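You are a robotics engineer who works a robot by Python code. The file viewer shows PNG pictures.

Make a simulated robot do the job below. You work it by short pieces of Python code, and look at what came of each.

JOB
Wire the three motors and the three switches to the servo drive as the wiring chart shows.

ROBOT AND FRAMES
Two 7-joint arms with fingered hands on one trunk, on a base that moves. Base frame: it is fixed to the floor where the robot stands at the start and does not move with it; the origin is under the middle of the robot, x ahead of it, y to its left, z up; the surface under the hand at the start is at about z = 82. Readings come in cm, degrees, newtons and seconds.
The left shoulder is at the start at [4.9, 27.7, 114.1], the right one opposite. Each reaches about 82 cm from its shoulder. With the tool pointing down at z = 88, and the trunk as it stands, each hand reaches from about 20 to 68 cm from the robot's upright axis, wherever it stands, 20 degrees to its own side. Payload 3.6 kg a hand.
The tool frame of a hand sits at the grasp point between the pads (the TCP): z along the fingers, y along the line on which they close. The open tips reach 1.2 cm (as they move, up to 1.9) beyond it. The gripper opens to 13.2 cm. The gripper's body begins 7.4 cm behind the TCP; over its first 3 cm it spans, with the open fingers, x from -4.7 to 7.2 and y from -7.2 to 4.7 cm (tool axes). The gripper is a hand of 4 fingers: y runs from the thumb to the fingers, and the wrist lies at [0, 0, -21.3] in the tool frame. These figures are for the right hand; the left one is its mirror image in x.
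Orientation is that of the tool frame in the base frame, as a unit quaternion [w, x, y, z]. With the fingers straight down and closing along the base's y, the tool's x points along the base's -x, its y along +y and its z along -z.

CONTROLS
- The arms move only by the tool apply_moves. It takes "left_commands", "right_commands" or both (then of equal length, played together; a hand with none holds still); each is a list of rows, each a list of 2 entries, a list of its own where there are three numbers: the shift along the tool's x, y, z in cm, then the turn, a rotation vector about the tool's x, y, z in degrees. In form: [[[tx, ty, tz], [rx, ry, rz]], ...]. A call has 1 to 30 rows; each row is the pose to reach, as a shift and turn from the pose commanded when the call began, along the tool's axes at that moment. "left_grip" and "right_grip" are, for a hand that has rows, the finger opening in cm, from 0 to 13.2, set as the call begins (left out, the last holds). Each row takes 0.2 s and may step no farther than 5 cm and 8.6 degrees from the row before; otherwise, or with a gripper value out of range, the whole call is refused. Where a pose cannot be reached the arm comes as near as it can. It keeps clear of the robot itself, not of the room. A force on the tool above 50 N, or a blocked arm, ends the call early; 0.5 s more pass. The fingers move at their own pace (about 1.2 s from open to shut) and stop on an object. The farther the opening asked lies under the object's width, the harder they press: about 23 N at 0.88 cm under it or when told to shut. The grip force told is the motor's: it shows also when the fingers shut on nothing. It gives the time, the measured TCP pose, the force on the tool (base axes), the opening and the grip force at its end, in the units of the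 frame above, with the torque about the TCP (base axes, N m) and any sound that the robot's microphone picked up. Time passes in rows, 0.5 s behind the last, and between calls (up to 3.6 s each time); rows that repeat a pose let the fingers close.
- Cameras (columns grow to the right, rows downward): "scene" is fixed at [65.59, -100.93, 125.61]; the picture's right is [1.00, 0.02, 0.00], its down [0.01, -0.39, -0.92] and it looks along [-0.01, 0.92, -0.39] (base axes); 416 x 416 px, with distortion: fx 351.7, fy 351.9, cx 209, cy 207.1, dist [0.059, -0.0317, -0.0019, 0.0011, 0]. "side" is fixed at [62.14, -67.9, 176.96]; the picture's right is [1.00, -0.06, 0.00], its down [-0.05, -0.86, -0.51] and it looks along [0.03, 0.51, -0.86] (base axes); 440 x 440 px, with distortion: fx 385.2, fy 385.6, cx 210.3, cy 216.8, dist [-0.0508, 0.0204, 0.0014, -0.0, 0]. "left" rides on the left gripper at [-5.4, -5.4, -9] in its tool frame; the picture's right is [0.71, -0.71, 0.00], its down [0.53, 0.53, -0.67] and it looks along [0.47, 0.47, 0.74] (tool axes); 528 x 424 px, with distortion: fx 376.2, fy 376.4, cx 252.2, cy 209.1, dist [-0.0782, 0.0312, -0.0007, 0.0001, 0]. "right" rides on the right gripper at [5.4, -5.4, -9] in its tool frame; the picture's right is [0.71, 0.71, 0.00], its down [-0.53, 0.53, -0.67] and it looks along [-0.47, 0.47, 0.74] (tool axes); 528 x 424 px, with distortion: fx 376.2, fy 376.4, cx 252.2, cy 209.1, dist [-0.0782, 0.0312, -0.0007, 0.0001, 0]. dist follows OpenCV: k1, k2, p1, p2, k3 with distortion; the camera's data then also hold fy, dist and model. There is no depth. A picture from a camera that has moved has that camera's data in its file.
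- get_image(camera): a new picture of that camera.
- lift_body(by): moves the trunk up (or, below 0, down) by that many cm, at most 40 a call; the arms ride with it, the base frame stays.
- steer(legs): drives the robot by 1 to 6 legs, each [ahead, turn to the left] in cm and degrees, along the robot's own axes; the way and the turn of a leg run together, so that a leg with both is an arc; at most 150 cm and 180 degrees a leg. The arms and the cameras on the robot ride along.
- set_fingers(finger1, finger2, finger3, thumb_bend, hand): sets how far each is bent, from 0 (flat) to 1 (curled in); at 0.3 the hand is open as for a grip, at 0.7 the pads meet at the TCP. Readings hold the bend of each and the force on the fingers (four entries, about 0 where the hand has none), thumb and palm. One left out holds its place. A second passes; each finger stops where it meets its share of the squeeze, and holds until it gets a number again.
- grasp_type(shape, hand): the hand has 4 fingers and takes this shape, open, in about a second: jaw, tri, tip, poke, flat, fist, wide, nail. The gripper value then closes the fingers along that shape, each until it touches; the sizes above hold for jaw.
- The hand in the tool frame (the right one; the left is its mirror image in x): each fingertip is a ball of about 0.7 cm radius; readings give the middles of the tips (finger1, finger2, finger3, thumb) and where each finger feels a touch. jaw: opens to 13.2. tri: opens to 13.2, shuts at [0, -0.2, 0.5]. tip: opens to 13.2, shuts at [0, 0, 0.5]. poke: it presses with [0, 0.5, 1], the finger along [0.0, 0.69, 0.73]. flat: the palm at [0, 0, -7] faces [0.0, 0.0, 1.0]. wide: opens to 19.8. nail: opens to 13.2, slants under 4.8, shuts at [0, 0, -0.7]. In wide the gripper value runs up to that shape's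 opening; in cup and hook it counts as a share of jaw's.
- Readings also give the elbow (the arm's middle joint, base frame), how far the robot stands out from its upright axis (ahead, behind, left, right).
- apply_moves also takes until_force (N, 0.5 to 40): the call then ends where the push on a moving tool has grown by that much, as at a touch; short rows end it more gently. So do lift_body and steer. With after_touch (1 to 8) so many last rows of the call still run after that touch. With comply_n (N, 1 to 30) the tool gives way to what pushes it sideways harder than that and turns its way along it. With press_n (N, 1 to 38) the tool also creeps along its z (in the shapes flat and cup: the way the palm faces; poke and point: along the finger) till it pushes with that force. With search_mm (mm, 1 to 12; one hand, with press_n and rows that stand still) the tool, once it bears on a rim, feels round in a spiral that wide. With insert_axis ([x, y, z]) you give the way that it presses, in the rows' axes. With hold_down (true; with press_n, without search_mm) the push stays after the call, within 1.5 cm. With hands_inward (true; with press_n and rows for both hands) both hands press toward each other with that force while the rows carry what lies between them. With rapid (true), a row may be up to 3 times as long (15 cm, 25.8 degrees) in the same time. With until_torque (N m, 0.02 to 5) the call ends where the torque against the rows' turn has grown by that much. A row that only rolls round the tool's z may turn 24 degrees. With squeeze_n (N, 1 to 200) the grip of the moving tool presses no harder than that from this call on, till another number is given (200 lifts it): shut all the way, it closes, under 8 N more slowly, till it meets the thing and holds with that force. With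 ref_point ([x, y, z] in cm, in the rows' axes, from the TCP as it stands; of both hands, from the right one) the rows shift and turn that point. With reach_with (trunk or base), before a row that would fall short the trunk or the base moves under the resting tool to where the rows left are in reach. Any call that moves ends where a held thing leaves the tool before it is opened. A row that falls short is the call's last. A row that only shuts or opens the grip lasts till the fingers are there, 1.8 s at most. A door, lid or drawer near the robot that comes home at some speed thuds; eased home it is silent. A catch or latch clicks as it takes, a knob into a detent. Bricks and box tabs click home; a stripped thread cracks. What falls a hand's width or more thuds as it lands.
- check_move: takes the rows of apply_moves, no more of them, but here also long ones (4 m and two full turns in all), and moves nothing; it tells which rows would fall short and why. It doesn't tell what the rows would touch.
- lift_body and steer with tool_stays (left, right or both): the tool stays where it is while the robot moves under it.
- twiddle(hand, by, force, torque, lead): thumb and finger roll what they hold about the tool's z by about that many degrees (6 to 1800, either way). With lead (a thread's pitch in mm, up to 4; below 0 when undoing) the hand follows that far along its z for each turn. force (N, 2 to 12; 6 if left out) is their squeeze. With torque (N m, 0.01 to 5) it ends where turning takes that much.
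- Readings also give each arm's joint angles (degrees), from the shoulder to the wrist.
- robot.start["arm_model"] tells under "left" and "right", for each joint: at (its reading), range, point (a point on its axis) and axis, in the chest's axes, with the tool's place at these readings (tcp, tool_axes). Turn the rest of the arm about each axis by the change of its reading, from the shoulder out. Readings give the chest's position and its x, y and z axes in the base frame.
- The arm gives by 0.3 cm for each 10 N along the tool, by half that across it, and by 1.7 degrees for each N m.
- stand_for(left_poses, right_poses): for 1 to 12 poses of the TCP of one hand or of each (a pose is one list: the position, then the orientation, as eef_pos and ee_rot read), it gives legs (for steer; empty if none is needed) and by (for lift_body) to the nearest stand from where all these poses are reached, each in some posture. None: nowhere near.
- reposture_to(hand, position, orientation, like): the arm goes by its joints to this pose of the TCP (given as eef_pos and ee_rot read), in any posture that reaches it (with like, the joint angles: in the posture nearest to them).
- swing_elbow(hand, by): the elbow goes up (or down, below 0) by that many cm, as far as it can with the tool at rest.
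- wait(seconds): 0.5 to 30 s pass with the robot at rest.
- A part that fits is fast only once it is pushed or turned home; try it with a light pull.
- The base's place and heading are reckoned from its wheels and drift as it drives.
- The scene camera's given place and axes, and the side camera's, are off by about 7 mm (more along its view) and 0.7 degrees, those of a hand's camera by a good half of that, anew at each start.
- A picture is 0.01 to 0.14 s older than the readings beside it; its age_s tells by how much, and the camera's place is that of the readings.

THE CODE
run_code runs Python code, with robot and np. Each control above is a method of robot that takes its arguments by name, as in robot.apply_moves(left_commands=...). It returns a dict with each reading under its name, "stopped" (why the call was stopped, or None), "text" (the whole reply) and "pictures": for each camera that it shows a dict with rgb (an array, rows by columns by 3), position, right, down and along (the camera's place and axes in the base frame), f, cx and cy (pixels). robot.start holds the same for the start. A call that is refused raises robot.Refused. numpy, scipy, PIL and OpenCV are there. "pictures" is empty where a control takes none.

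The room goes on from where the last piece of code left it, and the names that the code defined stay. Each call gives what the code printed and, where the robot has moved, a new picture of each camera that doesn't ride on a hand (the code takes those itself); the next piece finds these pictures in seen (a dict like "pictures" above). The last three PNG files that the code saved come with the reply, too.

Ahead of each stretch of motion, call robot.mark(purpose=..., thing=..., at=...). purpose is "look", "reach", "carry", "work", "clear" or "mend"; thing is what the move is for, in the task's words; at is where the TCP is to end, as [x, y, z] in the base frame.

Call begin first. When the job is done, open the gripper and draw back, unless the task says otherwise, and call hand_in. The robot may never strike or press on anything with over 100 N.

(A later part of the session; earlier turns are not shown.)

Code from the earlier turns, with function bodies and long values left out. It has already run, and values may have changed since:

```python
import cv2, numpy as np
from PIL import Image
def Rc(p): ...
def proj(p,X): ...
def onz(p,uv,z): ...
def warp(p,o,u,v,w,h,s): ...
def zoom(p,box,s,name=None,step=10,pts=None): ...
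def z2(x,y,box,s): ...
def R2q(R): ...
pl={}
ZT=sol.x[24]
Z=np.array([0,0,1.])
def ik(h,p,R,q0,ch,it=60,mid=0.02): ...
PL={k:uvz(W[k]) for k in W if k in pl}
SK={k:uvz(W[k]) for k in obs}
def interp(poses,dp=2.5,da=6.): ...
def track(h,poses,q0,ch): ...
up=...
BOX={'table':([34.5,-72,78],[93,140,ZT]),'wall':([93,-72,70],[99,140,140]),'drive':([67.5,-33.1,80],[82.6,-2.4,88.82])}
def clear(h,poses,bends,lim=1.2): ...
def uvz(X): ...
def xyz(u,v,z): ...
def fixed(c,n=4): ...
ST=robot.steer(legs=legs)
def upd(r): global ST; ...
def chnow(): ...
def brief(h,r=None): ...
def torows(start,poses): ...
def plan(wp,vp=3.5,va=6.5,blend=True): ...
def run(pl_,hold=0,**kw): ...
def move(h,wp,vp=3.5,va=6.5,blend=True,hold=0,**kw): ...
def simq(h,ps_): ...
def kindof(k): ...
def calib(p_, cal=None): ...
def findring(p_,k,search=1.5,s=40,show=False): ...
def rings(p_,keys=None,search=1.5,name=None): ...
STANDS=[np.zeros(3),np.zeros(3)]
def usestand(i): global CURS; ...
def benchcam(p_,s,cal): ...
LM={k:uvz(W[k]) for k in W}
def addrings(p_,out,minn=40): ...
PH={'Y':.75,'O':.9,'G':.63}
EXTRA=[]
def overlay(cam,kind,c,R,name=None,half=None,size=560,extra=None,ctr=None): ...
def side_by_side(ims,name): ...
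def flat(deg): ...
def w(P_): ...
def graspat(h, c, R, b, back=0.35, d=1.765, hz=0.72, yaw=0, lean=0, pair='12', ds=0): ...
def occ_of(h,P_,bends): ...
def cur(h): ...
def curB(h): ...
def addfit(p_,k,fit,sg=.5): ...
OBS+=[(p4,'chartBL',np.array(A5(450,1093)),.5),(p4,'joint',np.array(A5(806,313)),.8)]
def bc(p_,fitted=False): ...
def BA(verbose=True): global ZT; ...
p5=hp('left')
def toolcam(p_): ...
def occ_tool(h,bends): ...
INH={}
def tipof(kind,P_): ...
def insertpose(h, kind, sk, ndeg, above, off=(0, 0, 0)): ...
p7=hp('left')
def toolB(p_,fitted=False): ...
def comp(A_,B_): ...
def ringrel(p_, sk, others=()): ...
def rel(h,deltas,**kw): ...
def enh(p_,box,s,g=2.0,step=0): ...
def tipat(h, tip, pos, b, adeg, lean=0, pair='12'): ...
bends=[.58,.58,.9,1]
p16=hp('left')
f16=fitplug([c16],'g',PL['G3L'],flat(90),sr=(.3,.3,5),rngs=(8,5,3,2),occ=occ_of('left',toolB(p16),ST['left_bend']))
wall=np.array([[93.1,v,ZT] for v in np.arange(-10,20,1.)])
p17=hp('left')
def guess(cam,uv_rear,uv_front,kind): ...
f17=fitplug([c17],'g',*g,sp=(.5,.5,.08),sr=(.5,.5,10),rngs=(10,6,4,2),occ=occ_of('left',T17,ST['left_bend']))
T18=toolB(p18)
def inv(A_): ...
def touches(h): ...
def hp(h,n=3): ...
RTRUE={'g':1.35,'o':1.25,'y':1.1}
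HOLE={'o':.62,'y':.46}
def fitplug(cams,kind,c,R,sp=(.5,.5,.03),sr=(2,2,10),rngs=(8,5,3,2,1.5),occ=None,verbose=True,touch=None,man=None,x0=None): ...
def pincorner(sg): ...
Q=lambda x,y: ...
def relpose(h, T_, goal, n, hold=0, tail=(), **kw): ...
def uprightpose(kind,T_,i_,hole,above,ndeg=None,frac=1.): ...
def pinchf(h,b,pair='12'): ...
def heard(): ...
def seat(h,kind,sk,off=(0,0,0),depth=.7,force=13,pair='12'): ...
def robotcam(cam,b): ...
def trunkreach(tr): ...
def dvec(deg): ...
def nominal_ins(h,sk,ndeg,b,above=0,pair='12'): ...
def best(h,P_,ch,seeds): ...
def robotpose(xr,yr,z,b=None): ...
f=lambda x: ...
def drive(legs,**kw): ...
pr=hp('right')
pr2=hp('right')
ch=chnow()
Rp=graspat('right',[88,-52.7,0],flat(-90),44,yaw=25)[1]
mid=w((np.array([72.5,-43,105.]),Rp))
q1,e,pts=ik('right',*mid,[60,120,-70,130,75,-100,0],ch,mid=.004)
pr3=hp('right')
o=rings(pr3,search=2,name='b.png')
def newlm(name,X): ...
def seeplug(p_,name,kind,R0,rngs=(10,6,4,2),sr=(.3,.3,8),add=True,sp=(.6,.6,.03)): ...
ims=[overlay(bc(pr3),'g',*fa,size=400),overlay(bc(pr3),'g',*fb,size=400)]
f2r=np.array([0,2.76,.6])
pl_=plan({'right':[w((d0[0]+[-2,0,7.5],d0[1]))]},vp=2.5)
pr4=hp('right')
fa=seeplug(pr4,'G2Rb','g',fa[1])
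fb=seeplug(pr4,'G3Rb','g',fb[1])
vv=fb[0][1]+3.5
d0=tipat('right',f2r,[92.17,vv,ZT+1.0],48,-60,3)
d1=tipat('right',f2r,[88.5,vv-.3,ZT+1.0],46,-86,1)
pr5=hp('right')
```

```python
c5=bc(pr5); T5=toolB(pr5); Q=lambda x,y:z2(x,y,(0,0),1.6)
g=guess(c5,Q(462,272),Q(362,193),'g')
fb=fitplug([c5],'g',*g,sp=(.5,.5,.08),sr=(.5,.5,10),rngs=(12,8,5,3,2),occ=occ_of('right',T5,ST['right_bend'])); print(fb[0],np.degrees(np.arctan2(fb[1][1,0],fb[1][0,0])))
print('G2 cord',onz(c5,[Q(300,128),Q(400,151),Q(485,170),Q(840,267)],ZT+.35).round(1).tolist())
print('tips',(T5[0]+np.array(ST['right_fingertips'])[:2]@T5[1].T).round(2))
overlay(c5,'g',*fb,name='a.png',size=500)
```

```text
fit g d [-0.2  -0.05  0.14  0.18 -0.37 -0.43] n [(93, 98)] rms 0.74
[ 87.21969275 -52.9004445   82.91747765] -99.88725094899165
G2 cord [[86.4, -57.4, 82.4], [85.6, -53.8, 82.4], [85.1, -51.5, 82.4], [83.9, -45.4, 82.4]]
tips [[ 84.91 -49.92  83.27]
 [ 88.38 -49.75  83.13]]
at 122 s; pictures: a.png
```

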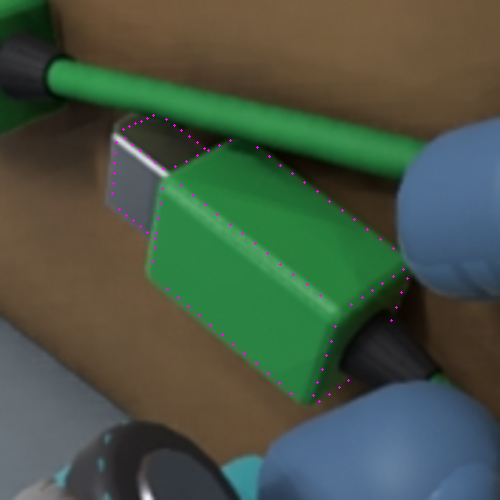

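```python
fb2=fitplug([c5],'g',*fb,sp=(.5,.5,.5),sr=(1,1,10),rngs=(6,4,3,2),occ=occ_of('right',T5,ST['right_bend'])); print(fb2[0],np.degrees(np.arctan2(fb2[1][1,0],fb2[1][0,0])))
zt=fb2[0][2]-.7; print('table by scale',zt)
print('G2 cord',onz(c5,[Q(300,128),Q(400,151),Q(485,170),Q(840,267)],zt+.3).round(1).tolist())
g=guess(c5,Q(268,122),Q(200,110),'g'); fa2=fitplug([c5],'g',g[0],flat(-76),sp=(1,1,.3),sr=(1,1,10),rngs=(12,8,5,3,2)); print(fa2[0],np.degrees(np.arctan2(fa2[1][1,0],fa2[1][0,0])))
side_by_side([overlay(c5,'g',*fb2,size=450),overlay(c5,'g',*fa2,size=450)],'a.png')
```

```text
fit g d [-0.13 -0.23  0.23  0.67 -0.35 -0.37] n [(89, 99)] rms 0.47
[ 87.01779286 -52.73203247  83.14724007] -100.25663186351585
table by scale 82.44724007383549
G2 cord [[86.1, -57.0, 82.7], [85.4, -53.5, 82.7], [84.9, -51.3, 82.7], [83.8, -45.4, 82.7]]
  fit g d [-0.56 -0.12  0.08  0.23 -0.25 -2.03] n [(82, 89)] rms 0.42
[ 86.63552668 -59.58960456  82.86383664] -78.02595301166491
at 122 s; pictures: a.png
```

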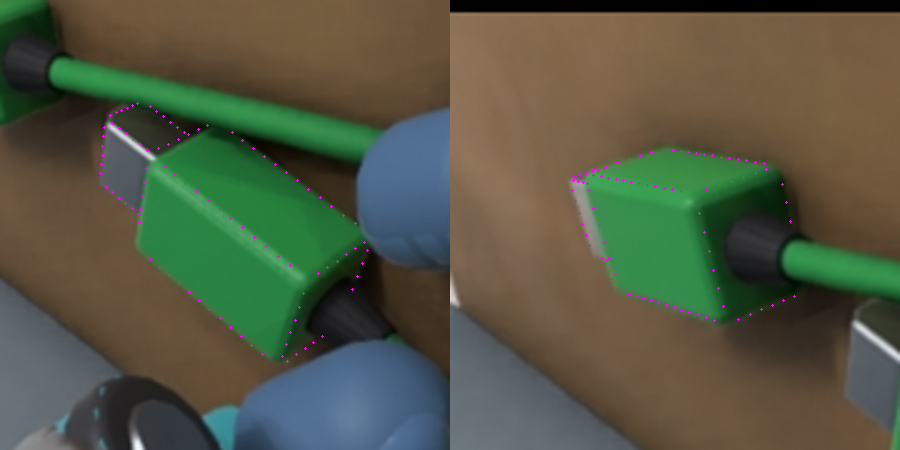

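```python
pc=(fb[0]+fb2[0])/2; pc[2]=ZT+.7
gp=graspat('right',pc,flat(-100.1),46,back=.4,yaw=6,lean=1.5,hz=.76); print(clear('right',[w(gp)],bends,.9),'wrist',gp[0]-21.3*gp[1][:,2])
robot.mark(purpose='reach',thing='other plug of the second green lead',at=list(map(float,w(gp)[0])))
s0=(gp[0]+[.85,2.9,0],gp[1]); print((s0[0]+np.array([[2.7,0,.6],[0,2.7,.6]])@s0[1].T).round(2))
st_=cur('right'); ps_=interp([st_,w(up(s0,.6))],.5,2)+interp([w(up(s0,.6)),w(up(s0,-.2))],.1,2)
upd(robot.apply_moves(right_commands=torows(st_,ps_),until_force=2)); brief('right'); print(curB('right')[0],s0[0])
pr6=hp('right'); c6=bc(pr6); T6=toolB(pr6)
for sp_ in (.03,.5):
    f6=fitplug([c6],'g',pc,fb2[1],sp=(.5,.5,sp_),sr=(1,1,5),rngs=(12,8,5,3,2),occ=occ_of('right',T6,ST['right_bend'])); print(f6[0])
zoom(pr6,(0,0,528,424),1.6,'a.png',step=0)
```

```text
{('f1tip', 'table'): -0.2, ('f2tip', 'table'): -0.1, ('f1', 'table'): -0.04, ('f2', 'table'): 0.09, ('wrist', 'wall'): 0.56} wrist [ 87.74246882 -38.482959    99.81269511]
[[ 86.15 -49.28  82.69]
 [ 89.95 -49.56  82.79]]
t 125.2 stopped: stopped in row 12 (right hand): the force on the tool changed by as much as was asked; the commanded pose now lies on the row's line, as far along as the tool got | tcp [ 87.91 -50.51  84.35] F [-0.3 -0.1  2.9] mean None T [0.03, 0.09, 0.01] q [ 45.  96. -82.  73.  78. -84.   3.] 
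   bend [0.59, 0.59, 0.92, 1.0] ff [3.3, 0.0, 0.0, 0.1, 0.0, 0.0] tips [[2.49, -0.07, 0.61], [-0.07, 2.5, 0.54], [1.6, -0.04, -2.51], [-0.02, 2.54, -4.04]]
   >> right_touch: [[2.93, 0.39, 0.96], -, -, -]
   >> right joints allow a turn about the tool's z of: [170.0, -170.0]
   >> stopped in row 12 (right hand): the force on the tool changed by as much as was asked; the commanded pose now lies on the row's line, as far along as the tool got
[ 87.84432121 -50.35981182  84.38778806] [ 87.93463179 -50.36999185  84.4960078 ]
  fit g d [ 0.26  0.38  0.01  0.5   0.36 -6.95] n [(90, 99)] rms 0.61
[ 87.44605653 -53.14143304  82.79979677]
  fit g d [ 0.04  0.18  0.22  0.14  1.08 -6.04] n [(90, 99)] rms 0.55
[ 87.28334127 -52.8795058   83.00598483]
at 125 s; pictures: scene, side, a.png
```

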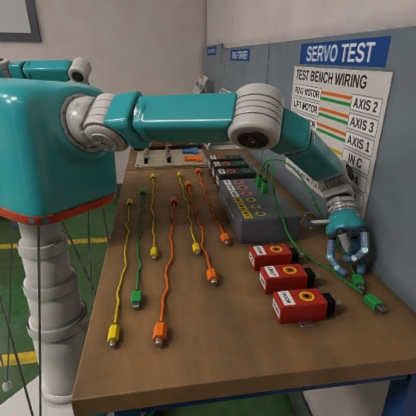

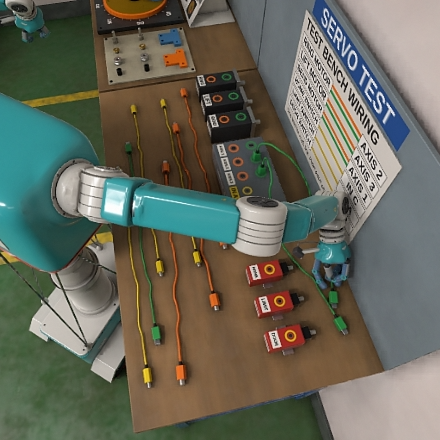

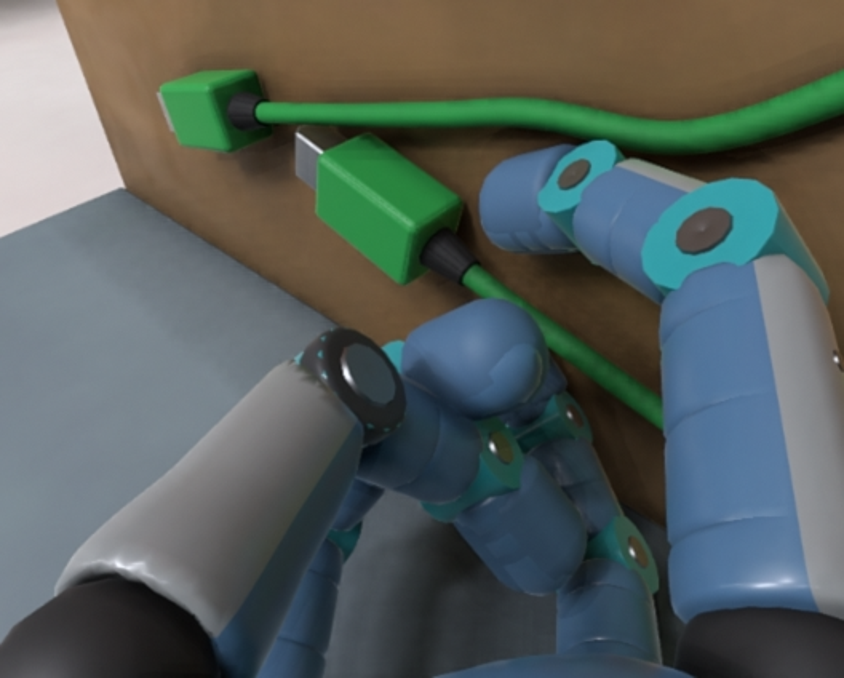

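```python
tz=[(T6[0]+T6[1]@[2.93,.39,.96])[2],(T18[0]+T18[1]@[-3.02,.35,.97])[2],(toolB(p5)[0]+toolB(p5)[1]@[-3,.45,.94])[2]]; print('table by touch',np.round(tz,2),ZT)
DIST=[]   # (picture, landmark, distance, sigma)
def addrings(p_,out,minn=40):
    for d in out:
        if d['n']>=minn and d['rms']<.05:
            OBS.append((p_,d['k'],d['uv'],.3 if d['n']>60 else .5)); addringdist(p_,d)
def addringdist(p_,d):
    D_=np.linalg.norm(d['X']-calib(p_)['position'])
    if d['n']>=55 and d['rms']<.025 and d['w']<.55: DIST.append((p_,d['k'],D_*RTRUE[kindof(d['k'])]/d['r'],D_*.005))
RTRUE={'g':1.352,'o':1.27,'y':1.10}
for p_,ks in [(p7,['A2g','A3g']),(pr,['A1g','A1o','A2o']),(pr2,['A1g','A1o']),(pr3,['HOME'])]:
    usestand(p_['stand'])
    for k in ks: d=findring(calib(p_),k,.8); addringdist(p_,d); print(k,round(d['r'],3),end='; ')
usestand(len(STANDS)-1)
def extra_f(fd,cal,zs,sts):
    r=[(zs[0]-np.mean(tz)+.02)/.07]
    for p_,k,D_,sg in DIST:
        cam=benchcam(p_,sts[p_['stand']],cal[p_['hand']]); r.append((np.linalg.norm(XCUR[0][k]-cam['position'])-D_)/np.hypot(sg,.12))
    for p_,c_t,sg in ONTABLE:   # plug centre in the camera's frame, by its size
        cam=benchcam(p_,sts[p_['stand']],cal[p_['hand']]); r.append(((cam['position']+c_t[:3]@Rc(cam))[2]-zs[0]-c_t[3])/sg)
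    return np.array(r)
ONTABLE=[]
def addontable(p_,f_,kind,sg=.14): cam=bc(p_); ONTABLE.append((p_,np.r_[Rc(cam)@(f_[0]-cam['position']),PH[kind.upper()]],sg))
addontable(pr5,fb2,'g'); addontable(pr6,f6,'g')
for p_,f0 in [(p17,f17),(p16,f16)]:
    f_=fitplug([bc(p_)],'g',*f0,sp=(.5,.5,.5),sr=(1,1,5),rngs=(4,3,2),occ=occ_of('left',toolB(p_),[.59,.59,.9,1])); addontable(p_,f_,'g')
XCUR=[LM]; EXTRA[:]=[extra_f]
import inspect
BA(2)
```

```text
table by touch [82.02 81.88 81.87] 82.07889994338181
A2g 1.353; A3g 1.353; A1g 1.357; A1o 1.272; A2o 1.275; A1g 1.362; A1o 1.281; HOME 1.114;   fit g d [-0.01 -0.05 -0.   -0.14 -0.12 -0.04] n [(70, 73)] rms 0.40
  fit g d [-0.08  0.1   0.27 -0.1  -0.12  1.46] n [(38, 46)] rms 0.34
cost 42.7 calL [-0.19 -0.1  -0.26 -0.11  0.3  -0.07] +- [0.1  0.08 0.08 0.14 0.14 0.2 ] 
calR [-0.6   0.12  0.42 -0.11 -0.04 -0.26] +- [0.11 0.11 0.08 0.12 0.13 0.14] 
z [82.02 88.83 85.86] [0.06 0.06 0.09] stand [-0.16  0.22  0.21]
at 125 s; pictures: none, as the robot has not moved
```

```python
BOX['table']=([34.5,-72,78],[93.1,140,ZT])
c6=bc(pr6); T6=toolB(pr6)
f6=fitplug([c6],'g',[*f6[0][:2],ZT+.75],f6[1],sp=(.5,.5,.09),sr=(1,1,5),rngs=(6,4,3,2),occ=occ_of('right',T6,ST['right_bend'])); ya=np.degrees(np.arctan2(f6[1][1,0],f6[1][0,0])); print(f6[0],ya)
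gp=graspat('right',f6[0],flat(ya),46,back=.45,yaw=-95-ya,lean=1.5,hz=.76); print(gp[0],T6[0],clear('right',[w(gp)],bends,.9))
gp=(np.array([*gp[0][:2],T6[0][2]+.14]),gp[1]); a_=dvec(ya)
ps_=interp([T6,(T6[0]+[0,0,.14],T6[1]),(gp[0]-2.0*a_,gp[1]),gp],.4,2)
upd(robot.apply_moves(right_commands=torows(T6,ps_),until_force=3)); brief('right')
pr7=hp('right'); T7=toolB(pr7)
f7=fitplug([bc(pr7)],'g',*f6,sp=(.4,.4,.12),sr=(1,1,5),rngs=(10,6,4,2),occ=occ_of('right',T7,ST['right_bend']))
print('tips in plug frame',((T7[0]+np.array(ST['right_fingertips'])[:2]@T7[1].T-f7[0])@f7[1]).round(2))
overlay(bc(pr7),'g',*f7,name='a.png',size=560,half=130)
```

```text
fit g d [-0.09 -0.01 -0.01  0.09  0.48  0.34] n [(91, 99)] rms 0.47
[ 87.29456753 -52.7890349   82.76448933] -105.93462488753322
[ 87.30055304 -53.20213836  84.43647016] [ 87.90007002 -50.27873435  84.38778806] {('f1tip', 'table'): -0.19, ('f2tip', 'table'): -0.08, ('f1', 'table'): -0.03, ('f2', 'table'): 0.1, ('wrist', 'wall'): 0.11, ('palm', 'wall'): 0.81}
t 127.5 stopped: None | tcp [ 87.29 -53.19  84.42] F [0.3 0.5 0.7] mean None T [0.03, 0.02, 0.01] q [ 42.  98. -82.  73.  79. -81.   1.] 
   bend [0.59, 0.59, 0.92, 1.0] ff [0.0, 0.1, 0.1, 0.1, 0.0, 0.0] tips [[2.43, -0.07, 0.6], [0.0, 2.54, 0.58], [1.6, -0.04, -2.51], [0.0, 2.55, -3.9]]
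   >> right joints allow a turn about the tool's z of: [170.0, -170.0]
  fit g d [ 0.1   0.08 -0.    0.12  0.19  0.14] n [(70, 73)] rms 0.46
tips in plug frame [[-0.19 -1.81  0.06]
 [-0.95  1.68 -0.02]]
at 127 s; pictures: scene, side, a.png
```

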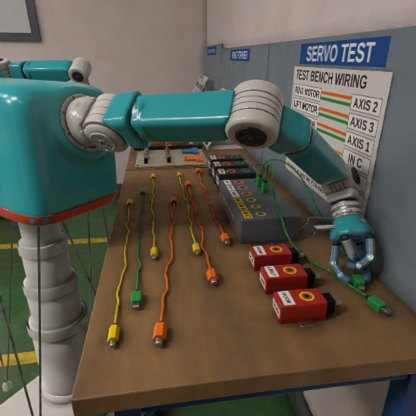

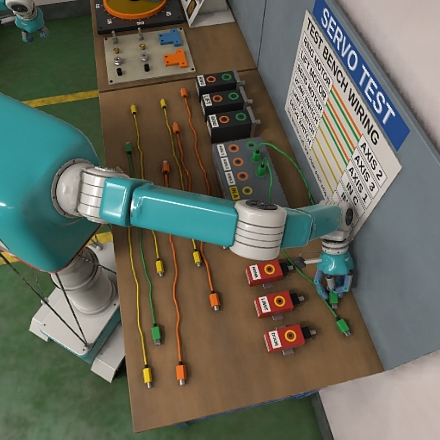

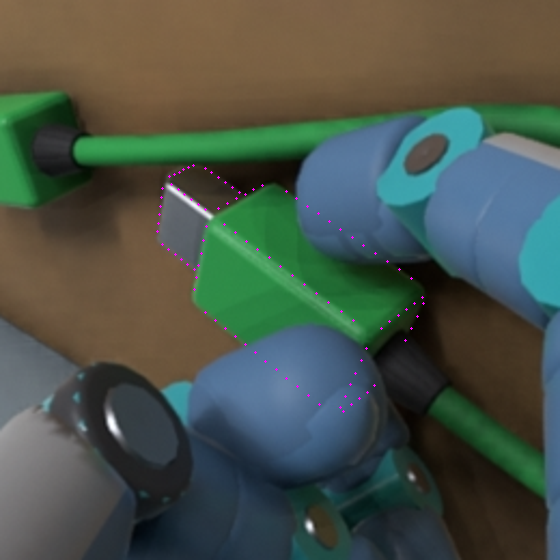

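```python
def grip(h,kind,T_,f_,stages=(.67,.76),name='a.png',pair='12'):
    k=[0,1] if pair=='12' else [2,3]
    for b in stages:
        pinchf(h,b,pair); tp=np.array(ST[h+'_fingertips'])[k]; print(' ',b,tp.tolist(),ST[h+'_finger forces'][:4],touches(h))
        if abs(np.abs(tp[0,:2]).max()-np.abs(tp[1,:2]).max())>.7: print('  lopsided'); break
    return inhand(h,kind,comp(inv(T_),f_),name,shift=.15)
def inhand(h,kind,i0,name='a.png',shift=0,sp=(.3,.2,.2),sr=(4,3,4),rngs=(12,8,5,3,2)):
    p_=hp(h); t_=toolcam(p_); tc=[x for x in (touches(h) or []) if x]
    i_=fitplug([t_],kind,i0[0]+shift*i0[1][:,0],i0[1],sp=sp,sr=sr,rngs=rngs,occ=occ_tool(h,ST[h+'_bend']),touch=tc if len(tc)==2 else None)
    if len(tc)==2: print('  touch in plug frame',((np.array(tc)-i_[0])@i_[1]).round(2).tolist())
    INH[h]=i_; t2=dict(t_); t2['rgb']=np.clip((t_['rgb']/255.)**.7*255*1.15,0,255).astype(np.uint8)
    return overlay(t2,kind,*i_,name=name,size=560,half=100)
grip('right','g',T7,f7)
```

```text
0.67 [[1.92, -0.01, 0.85], [-0.06, 1.87, 0.89]] [5.5, 5.1, 0.0, 0.0] [[1.54, 0.22, 0.89], [0.33, 1.6, 0.88], None, None]
  0.76 [[1.78, -0.02, 0.88], [-0.01, 1.95, 0.84]] [9.6, 9.6, 0.1, 0.1] [[1.52, 0.32, 0.9], [0.23, 1.57, 0.8], None, None]
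  fit g d [ 0.1   0.08 -0.05  0.09 -1.63  3.14] n [(54, 84)] rms 0.39
  touch in plug frame [[-0.2, -0.88, 0.17], [-0.47, 0.89, 0.26]]
at 129 s; pictures: scene, side, a.png
```

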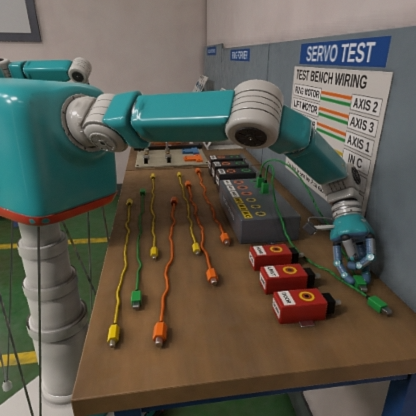

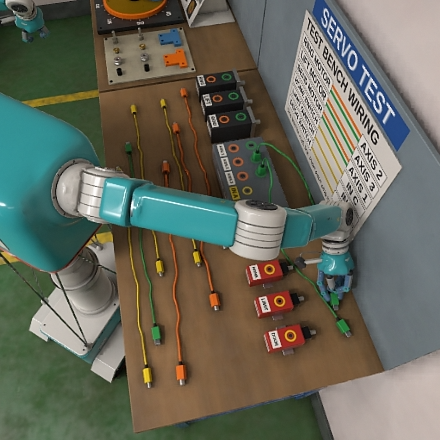

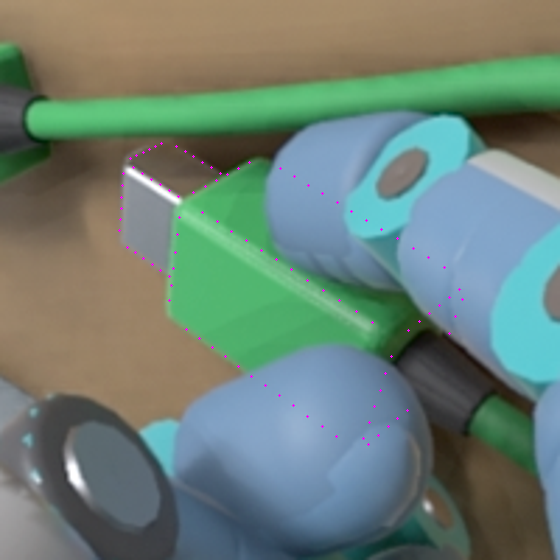

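```python
def plugpose(h,c,theta,alpha):
    # tool pose (bench) with the held plug's centre at c, pitched theta below level, toward azimuth alpha
    t=np.radians(theta); d=dvec(alpha); a=np.cos(t)*d-np.sin(t)*Z; n=np.sin(t)*d+np.cos(t)*Z
    R=np.c_[a,np.cross(n,a),n]@INH[h][1].T
    return np.array(c,float)-R@INH[h][0],R
h='right'
W1=[plugpose(h,[86.3,-50,91],8,-100),plugpose(h,[82,-36,104],50,-112),plugpose(h,[76,-14,110],85,-135)]
W2=[plugpose(h,[79,8,107],90,-130),plugpose(h,[83.5,23,99],90,-115),plugpose(h,[79.5,25.9,95.5],90,-93),insertpose(h,'g','RINGg',-90,1.0)]
pl_=plan({h:[w(x) for x in W1+W2]},vp=3,va=7,blend=16); lg=track(h,pl_[h],ST[h+'_joint angles'],chnow())
for l,ps_ in list(zip(lg,pl_[h]))[::3]+[(lg[-1],pl_[h][-1])]: print(uvz(ps_[0]).round(0),l[0].round(0),round(l[1],2),uvz(l[2][3]).round(0))
print(clear(h,pl_[h][3:],ST[h+'_bend'],1.5))
```

```text
[ 87. -53.  85.] [ 43.  99. -81.  74.  80. -81.   1.] 0.0 [ 65. -46. 116.]
[ 86. -50.  93.] [ 47. 111. -76.  85.  87. -84.  -3.] 0.0 [ 62. -49. 122.]
[ 84. -44.  99.] [ 52. 122. -71.  93. 102. -81.   0.] 0.0 [ 58. -51. 126.]
[ 82. -37. 104.] [ 60. 130. -69. 100. 115. -76.   8.] 0.0 [ 54. -53. 128.]
[ 79. -29. 107.] [ 68. 133. -67. 114. 114. -66.  30.] 0.0 [ 53. -54. 127.]
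[ 77. -21. 109.] [ 72. 130. -62. 128. 101. -58.  61.] 0.0 [ 54. -54. 127.]
[ 75. -13. 110.] [ 71. 117. -54. 134.  82. -61.  92.] 0.01 [ 60. -50. 125.]
[ 76.  -4. 108.] [ 71.  96. -52. 126.  69. -71.  98.] 0.0 [ 66. -42. 121.]
[ 78.   5. 107.] [ 75.  79. -56. 115.  60. -73.  98.] 0.0 [ 70. -34. 118.]
[ 80.  13. 104.] [ 75.  67. -59.  99.  56. -65.  89.] 0.0 [ 70. -28. 115.]
[ 82.  20. 100.] [ 76.  54. -62.  77.  60. -53.  72.] 0.0 [ 69. -22. 112.]
[80. 24. 95.] [ 72.  48. -60.  65.  80. -44.  37.] 0.0 [ 68. -19. 109.]
[79. 24. 92.] [ 70.  45. -58.  62.  84. -43.  26.] 0.0 [ 68. -19. 108.]
{}
at 129 s; pictures: none, as the robot has not moved
```

```python
W1=[plugpose(h,[86.3,-50,91],8,-100),plugpose(h,[82.5,-36,104],50,-110),plugpose(h,[78,-14,110],85,-128),plugpose(h,[79,4,108],90,-128)]
robot.mark(purpose='carry',thing='second green lead, other plug, to the RING motor',at=list(map(float,w(W2[-1])[0])))
move(h,[w(x) for x in W1],vp=3,va=7,blend=16); brief(h)
def views(name='a.png',sb=(190,70,380,260),db=(170,30,360,220),s=3.6):
    side_by_side([zoom(fixed('scene',3),sb,s,step=0),zoom(fixed('side',3),db,s,step=0)],name)
views(); pz=hp(h); zoom(pz,(0,0,528,424),1.3,'b.png',step=0)
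```

```text
t 134.7 stopped: None | tcp [ 77.95   2.72 107.52] F [-0.3 -1.3 -0.7] mean None T [0.0, 0.0, 0.0] q [ 68.  83. -48. 117.  62. -72.  94.] 
   bend [0.62, 0.61, 0.92, 1.0] ff [9.0, 8.9, 0.0, 0.0, 0.0, 0.1] tips [[1.78, -0.02, 0.88], [-0.01, 1.95, 0.84], [1.46, 0.01, -2.64], [0.0, 2.55, -3.9]]
   >> right_touch: [[1.52, 0.32, 0.99], [0.35, 1.56, 0.8], -, -]
   >> right joints allow a turn about the tool's z of: [120.0, -270.0]
at 135 s; pictures: scene, side, a.png, b.png
```

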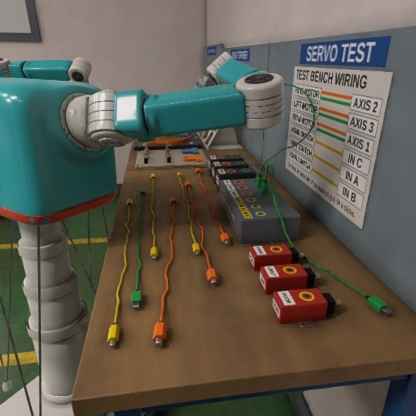

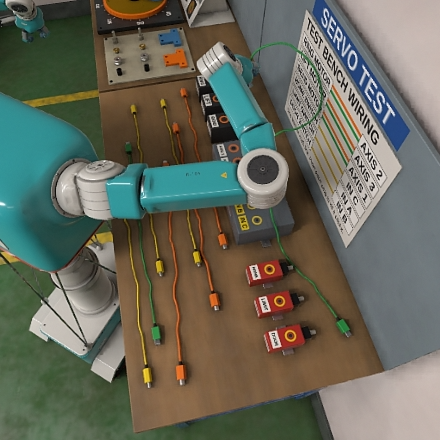

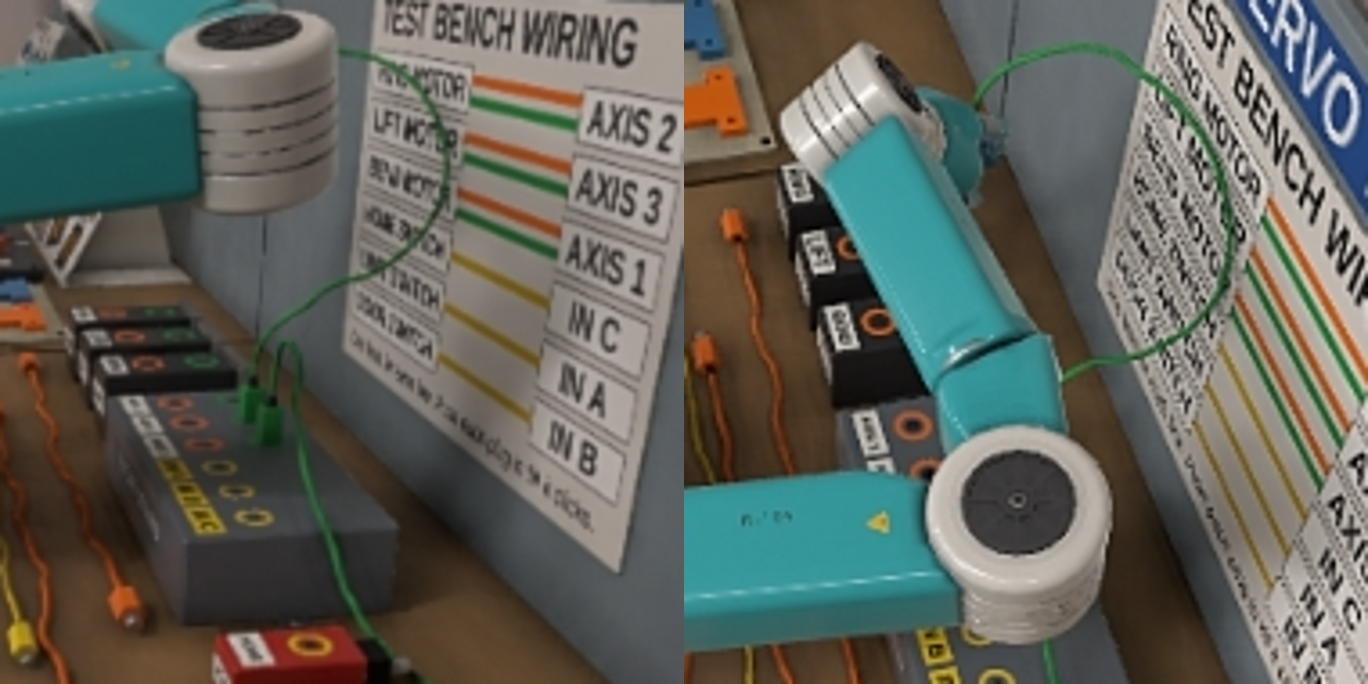

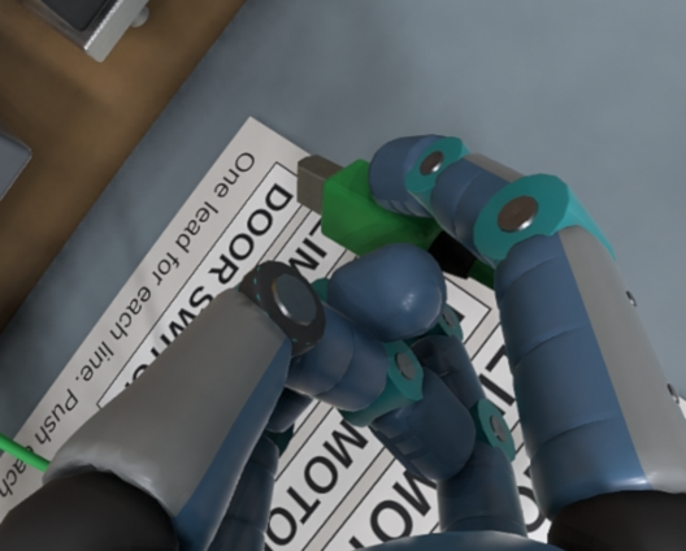

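```python
W2=[plugpose(h,[81,20,100],90,-115),plugpose(h,[79,25.7,95.5],90,-93),insertpose(h,'g','RINGg',-90,1.0)]
move(h,[w(x) for x in W2],vp=2.2,va=6,hold=1); brief(h)
def aim(h,kind,sk,name='a.png',prior=None,sp=(.15,.15,.15),sr=(3,3,3),rngs=(8,5,3,2),pic=None,size=620,man=None):
    p_=pic or hp(h); t_=toolcam(p_); T_=toolB(p_); cam=bc(p_); tc=[x for x in (touches(h) or []) if x]
    i_=fitplug([t_],kind,*(prior or INH[h]),sp=sp,sr=sr,rngs=rngs,occ=occ_tool(h,ST[h+'_bend']),touch=tc if len(tc)==2 else None,man=man)
    X,d=ringrel(p_,sk); pw=comp(T_,i_); tip=tipof(kind,pw); rd=(X-cam['position'])/np.linalg.norm(X-cam['position'])
    Xs=cam['position']+(X-cam['position'])*RTRUE[kind]/d['r']; wt=.6 if d['n']>=50 and d['rms']<.03 else .25; hole=X*(1-wt)+wt*Xs
    print('  tip-hole',(tip-X).round(2),'by ring size',(tip-Xs).round(2),'axis',pw[1][:,0].round(3),'n',pw[1][:,2].round(3),'ray',rd.round(2))
    if len(tc)==2: print('  touch in plug frame',((np.array(tc)-i_[0])@i_[1]).round(2).tolist())
    ex=np.array([X+[a*.64,b*.44,0] for a in(-1,1) for b in(-1,1)]) if kind=='g' else np.array([X+[HOLE[kind]*np.cos(a),HOLE[kind]*np.sin(a),0] for a in np.arange(12)*np.pi/6])
    cam2=dict(cam); cam2['rgb']=np.clip((cam['rgb']/255.)**.7*255*1.15,0,255).astype(np.uint8)
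    im=overlay(cam2,kind,*pw,half=95,size=size,ctr=pw[0]+1.2*pw[1][:,0],extra=ex,name=name)
    return dict(p=p_,i=i_,X=X,Xs=Xs,hole=hole,tip=tip,pw=pw,ray=rd,d=d,T=T_,im=im,h=h,kind=kind,sk=sk)
A=aim(h,'g','RINGg')
```

```text
t 138.5 stopped: None | tcp [78.75 24.   92.81] F [-0.8  0.8  0.2] mean None T [0.02, 0.0, 0.02] q [ 69.  45. -56.  64.  82. -44.  28.] 
   bend [0.62, 0.61, 0.91, 1.0] ff [9.1, 9.1, 0.1, 0.0, 0.0, 0.0] tips [[1.77, 0.0, 0.78], [-0.01, 1.95, 0.84], [1.53, -0.04, -2.47], [0.0, 2.55, -3.9]]
   >> right_touch: [[1.56, 0.25, 0.93], [0.33, 1.62, 0.81], -, -]
   >> right joints allow a turn about the tool's z of: [150.0, -200.0]
  fit g d [-0.06 -0.02  0.22 -0.58 -4.17  1.52] n [(56, 82)] rms 0.59
  ring RINGg [0.26 0.36 0.  ] n 62 r 1.378 rms 0.016
  tip-hole [-0.06 -0.86  1.26] by ring size [ 0.08 -0.7   1.1 ] axis [ 0.027 -0.075 -0.997] n [ 0.002 -0.997  0.075] ray [ 0.55  0.59 -0.59]
  touch in plug frame [[-0.12, -0.93, -0.06], [-0.46, 0.88, 0.0]]
at 139 s; pictures: scene, side, a.png
```

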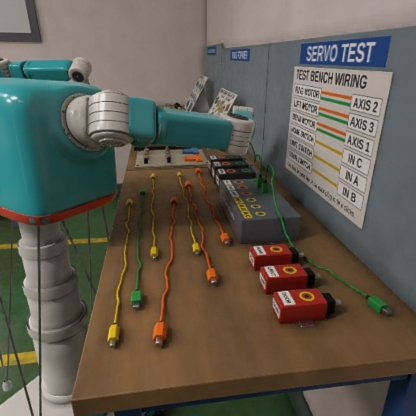

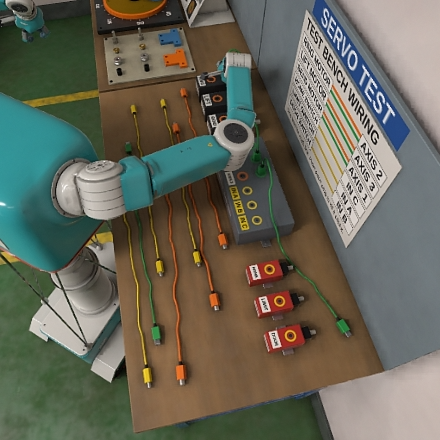

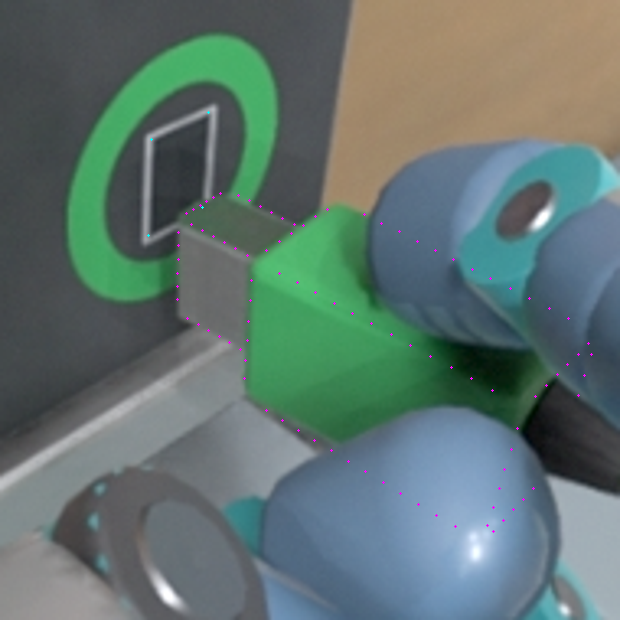

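```python
def approach(A,ndeg=None,above=.3,frac=1.,name='a.png'):
    h,kind,sk=A['h'],A['kind'],A['sk']; INH[h]=A['i']
    robot.mark(purpose='work',thing='plug into '+NAME[sk],at=list(map(float,xyz(*(A['T'][0]-[0,0,2.3])))))
    relpose(h,A['T'],uprightpose(kind,A['T'],A['i'],A['hole'],above,ndeg,frac),4,hold=2); brief(h)
    return aim(h,kind,sk,sp=(.06,.06,.06),sr=(1.2,1.2,1.2),rngs=(4,3,2),name=name)
NAME={'RINGg':'RING motor, green socket','LIFTg':'LIFT motor, green socket','BENDg':'BEND motor, green socket','RINGo':'RING motor, orange socket','LIFTo':'LIFT motor, orange socket','BENDo':'BEND motor, orange socket','A1g':'AXIS 1, green socket','A1o':'AXIS 1, orange socket','A2o':'AXIS 2, orange socket','A3o':'AXIS 3, orange socket','INA':'IN A','INB':'IN B','INC':'IN C','HOME':'HOME switch','LIMIT':'LIMIT switch','DOOR':'DOOR switch'}
addrings(A['p'],[A['d']])
A=approach(A,-90)
```

```text
t 140.9 stopped: None | tcp [78.59 24.69 91.68] F [ 0.4  0.2 -1. ] mean [ 0.2 -0.3  0.4] T [0.01, 0.0, 0.02] q [ 66.  44. -54.  62.  84. -39.  24.] 
   bend [0.62, 0.61, 0.92, 1.0] ff [9.2, 9.1, 0.1, 0.1, 0.0, 0.0] tips [[1.77, 0.0, 0.78], [-0.01, 1.95, 0.84], [1.48, -0.01, -2.56], [0.0, 2.55, -3.9]]
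   >> right_touch: [[1.48, 0.3, 0.9], [0.31, 1.63, 0.81], -, -]
   >> right joints allow a turn about the tool's z of: [150.0, -190.0]
  fit g d [ 0.    0.01 -0.01  0.07 -0.62  0.  ] n [(54, 82)] rms 0.45
  ring RINGg [0.27 0.31 0.  ] n 60 r 1.389 rms 0.028
  tip-hole [-0.13 -0.14  0.43] by ring size [0.08 0.08 0.24] axis [ 0.003 -0.005 -1.   ] n [ 0.004 -1.     0.005] ray [ 0.58  0.62 -0.53]
  touch in plug frame [[-0.13, -0.85, -0.01], [-0.46, 0.89, 0.02]]
at 141 s; pictures: scene, side, a.png
```

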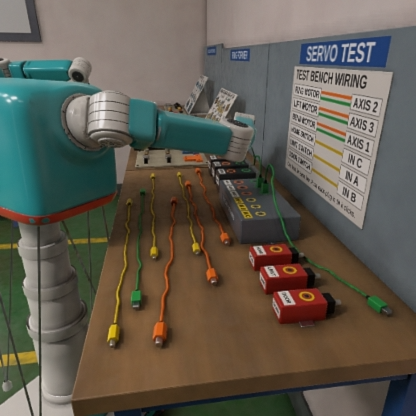

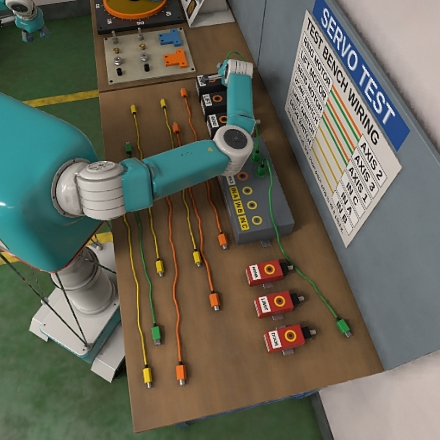

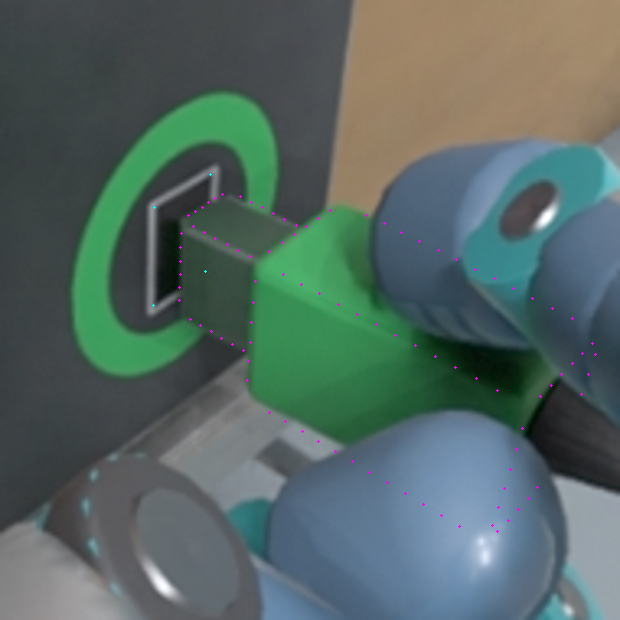

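```python
def enter(A,e=None,force=3.,depth=.75,name='a.png'):
    h=A['h']; e=A['tip']-A['hole'] if e is None else np.array(e); n=int(np.ceil((e[2]+depth)/.1)); print('  offset',e.round(2))
    z0=A['T'][0][2]
    rel(h,[[-e[0],-e[1],-.1*i] for i in range(1,n+1)],until_force=force); brief(h)
    p_=hp(h,1); print('  went',round(toolB(p_)[0][2]-z0,2),'gap was',round(e[2],2))
    if name: near(p_).save(name)
    return p_
def near(p_,s=3.6):
    return enh(p_,(150,85,340,235) if p_['hand']=='left' else (165,85,365,245),s,g=1.8)
pz=enter(A,[.03,.03,.28])
```

```text
offset [0.03 0.03 0.28]
t 142.3 stopped: stopped in row 4 (right hand): the force on the tool changed by as much as was asked; the commanded pose now lies on the row's line, as far along as the tool got | tcp [78.63 24.64 91.65] F [ 0.2 -0.   2.5] mean None T [0.01, -0.05, -0.03] q [ 66.  44. -54.  62.  84. -39.  24.] 
   bend [0.62, 0.61, 0.91, 1.0] ff [9.0, 8.7, 0.1, 0.0, 0.0, 0.0] tips [[1.77, 0.0, 0.78], [-0.01, 1.95, 0.84], [1.5, 0.03, -2.54], [0.0, 2.55, -3.9]]
   >> right_touch: [[1.46, 0.3, 0.91], [0.34, 1.54, 0.78], -, -]
   >> right joints allow a turn about the tool's z of: [150.0, -190.0]
   >> stopped in row 4 (right hand): the force on the tool changed by as much as was asked; the commanded pose now lies on the row's line, as far along as the tool got
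  went -0.03 gap was 0.28
at 142 s; pictures: scene, side, a.png
```

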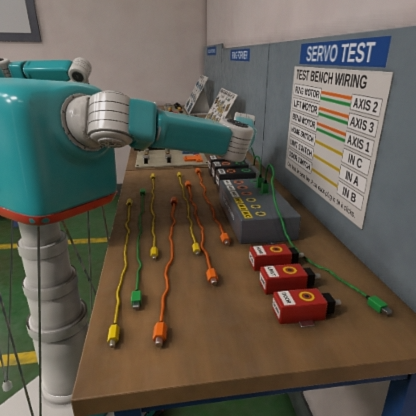

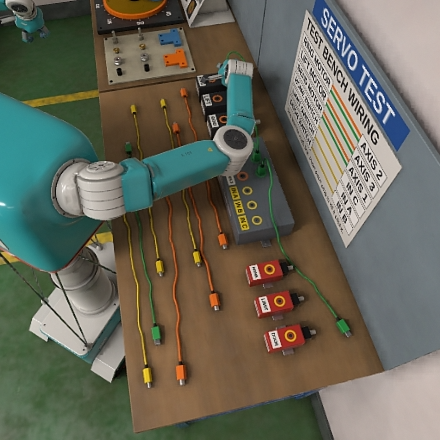

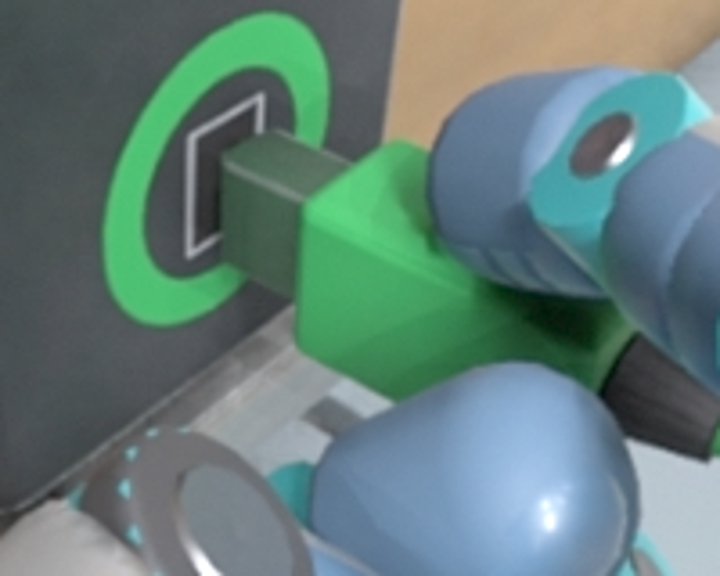

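```python
upd(robot.wait(seconds=.5)); brief(h)
B=aim(h,'g','RINGg',prior=A['i'],sp=(.1,.1,.1),sr=(2,2,2),rngs=(4,3,2),name=None)
side_by_side([enh(A['p'],(190,85,300,195),6.5,g=2.2),enh(B['p'],(190,85,300,195),6.5,g=2.2)],'a.png')
cam=bc(B['p']); Image.fromarray(np.clip(warp(cam,B['X']+[2,2,0],[0,-1,0],[-1,0,0],4,4,120)*1.8,0,255).astype(np.uint8)).save('b.png')
```

```text
t 142.8 stopped: None | tcp [78.62 24.65 91.65] F [ 0.5 -0.8  1.9] mean [-0.4 -0.2  1.6] T [0.02, -0.01, -0.01] q [ 66.  44. -54.  62.  84. -39.  24.] 
   bend [0.62, 0.61, 0.92, 1.0] ff [9.1, 8.7, 0.1, 0.0, 0.0, 0.1] tips [[1.77, 0.0, 0.78], [-0.01, 1.95, 0.84], [1.49, 0.02, -2.47], [0.0, 2.55, -3.9]]
   >> right_touch: [[1.49, 0.3, 0.9], [0.3, 1.51, 0.79], -, -]
  fit g d [-0.03 -0.01 -0.02 -1.29 -0.47  0.19] n [(56, 85)] rms 0.54
  ring RINGg [0.28 0.33 0.  ] n 59 r 1.390 rms 0.024
  tip-hole [-0.12 -0.19  0.44] by ring size [0.1  0.05 0.24] axis [ 0.007 -0.013 -1.   ] n [ 0.026 -1.     0.013] ray [ 0.58  0.62 -0.53]
  touch in plug frame [[-0.12, -0.85, -0.01], [-0.36, 0.83, 0.14]]
at 143 s; pictures: scene, side, a.png, b.png
```

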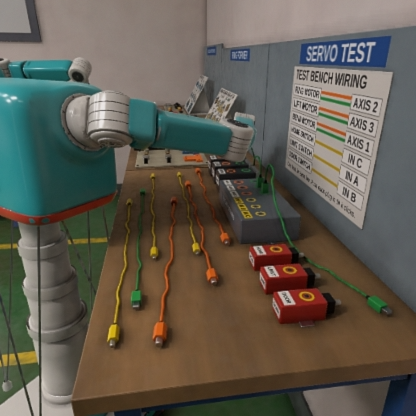

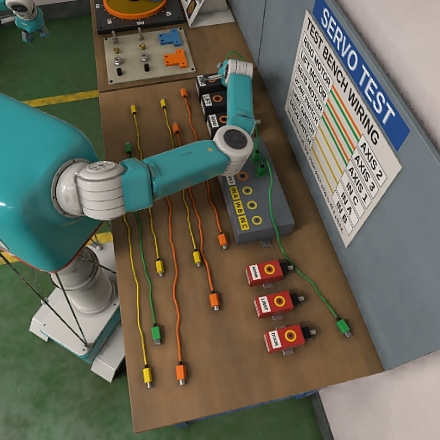

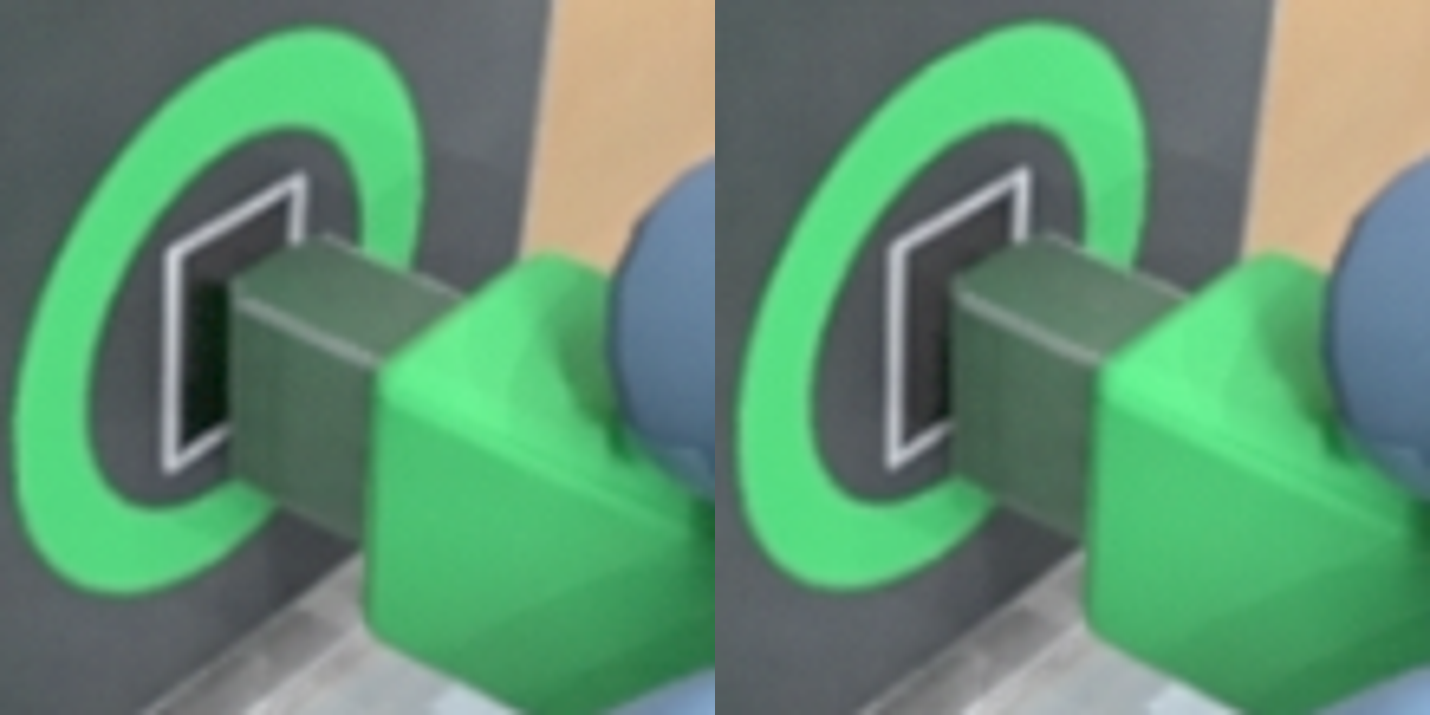

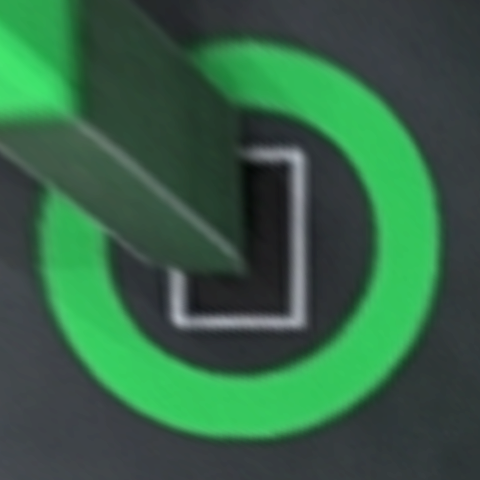

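```python
i_free=fitplug([toolcam(B['p'])],'g',*B['i'],sp=(.5,.5,.5),sr=(3,3,3),rngs=(4,3,2,2),occ=occ_tool(h,ST[h+'_bend'])); print('by size',(tipof('g',comp(B['T'],i_free))-B['X']).round(2))
rel(h,[[0,0,.2],[-.12,-.12,.3],[-.28,-.29,.3],[-.28,-.29,.3]]+[[-.28,-.29,.3-.1*i] for i in range(1,12)],until_force=4.5); brief(h)
pz=hp(h); near(pz).save('a.png')
```

```text
fit g d [ 0.02  0.03 -0.06 -2.08 -0.92  0.16] n [(57, 85)] rms 0.48
by size [-0.08 -0.17  0.41]
t 146.1 stopped: None | tcp [78.53 24.46 90.98] F [-0.2 -0.8  5. ] mean None T [0.08, 0.01, 0.01] q [ 64.  44. -54.  64.  83. -38.  25.] 
   bend [0.62, 0.61, 0.91, 1.0] ff [8.2, 8.6, 0.0, 0.0, 0.1, 0.1] tips [[1.77, 0.0, 0.78], [-0.01, 1.95, 0.84], [1.5, 0.04, -2.49], [0.0, 2.55, -3.9]]
   >> right_touch: [[1.56, 0.36, 0.87], [0.3, 1.63, 0.83], -, -]
   >> right joints allow a turn about the tool's z of: [150.0, -190.0]
at 146 s; pictures: scene, side, a.png
```

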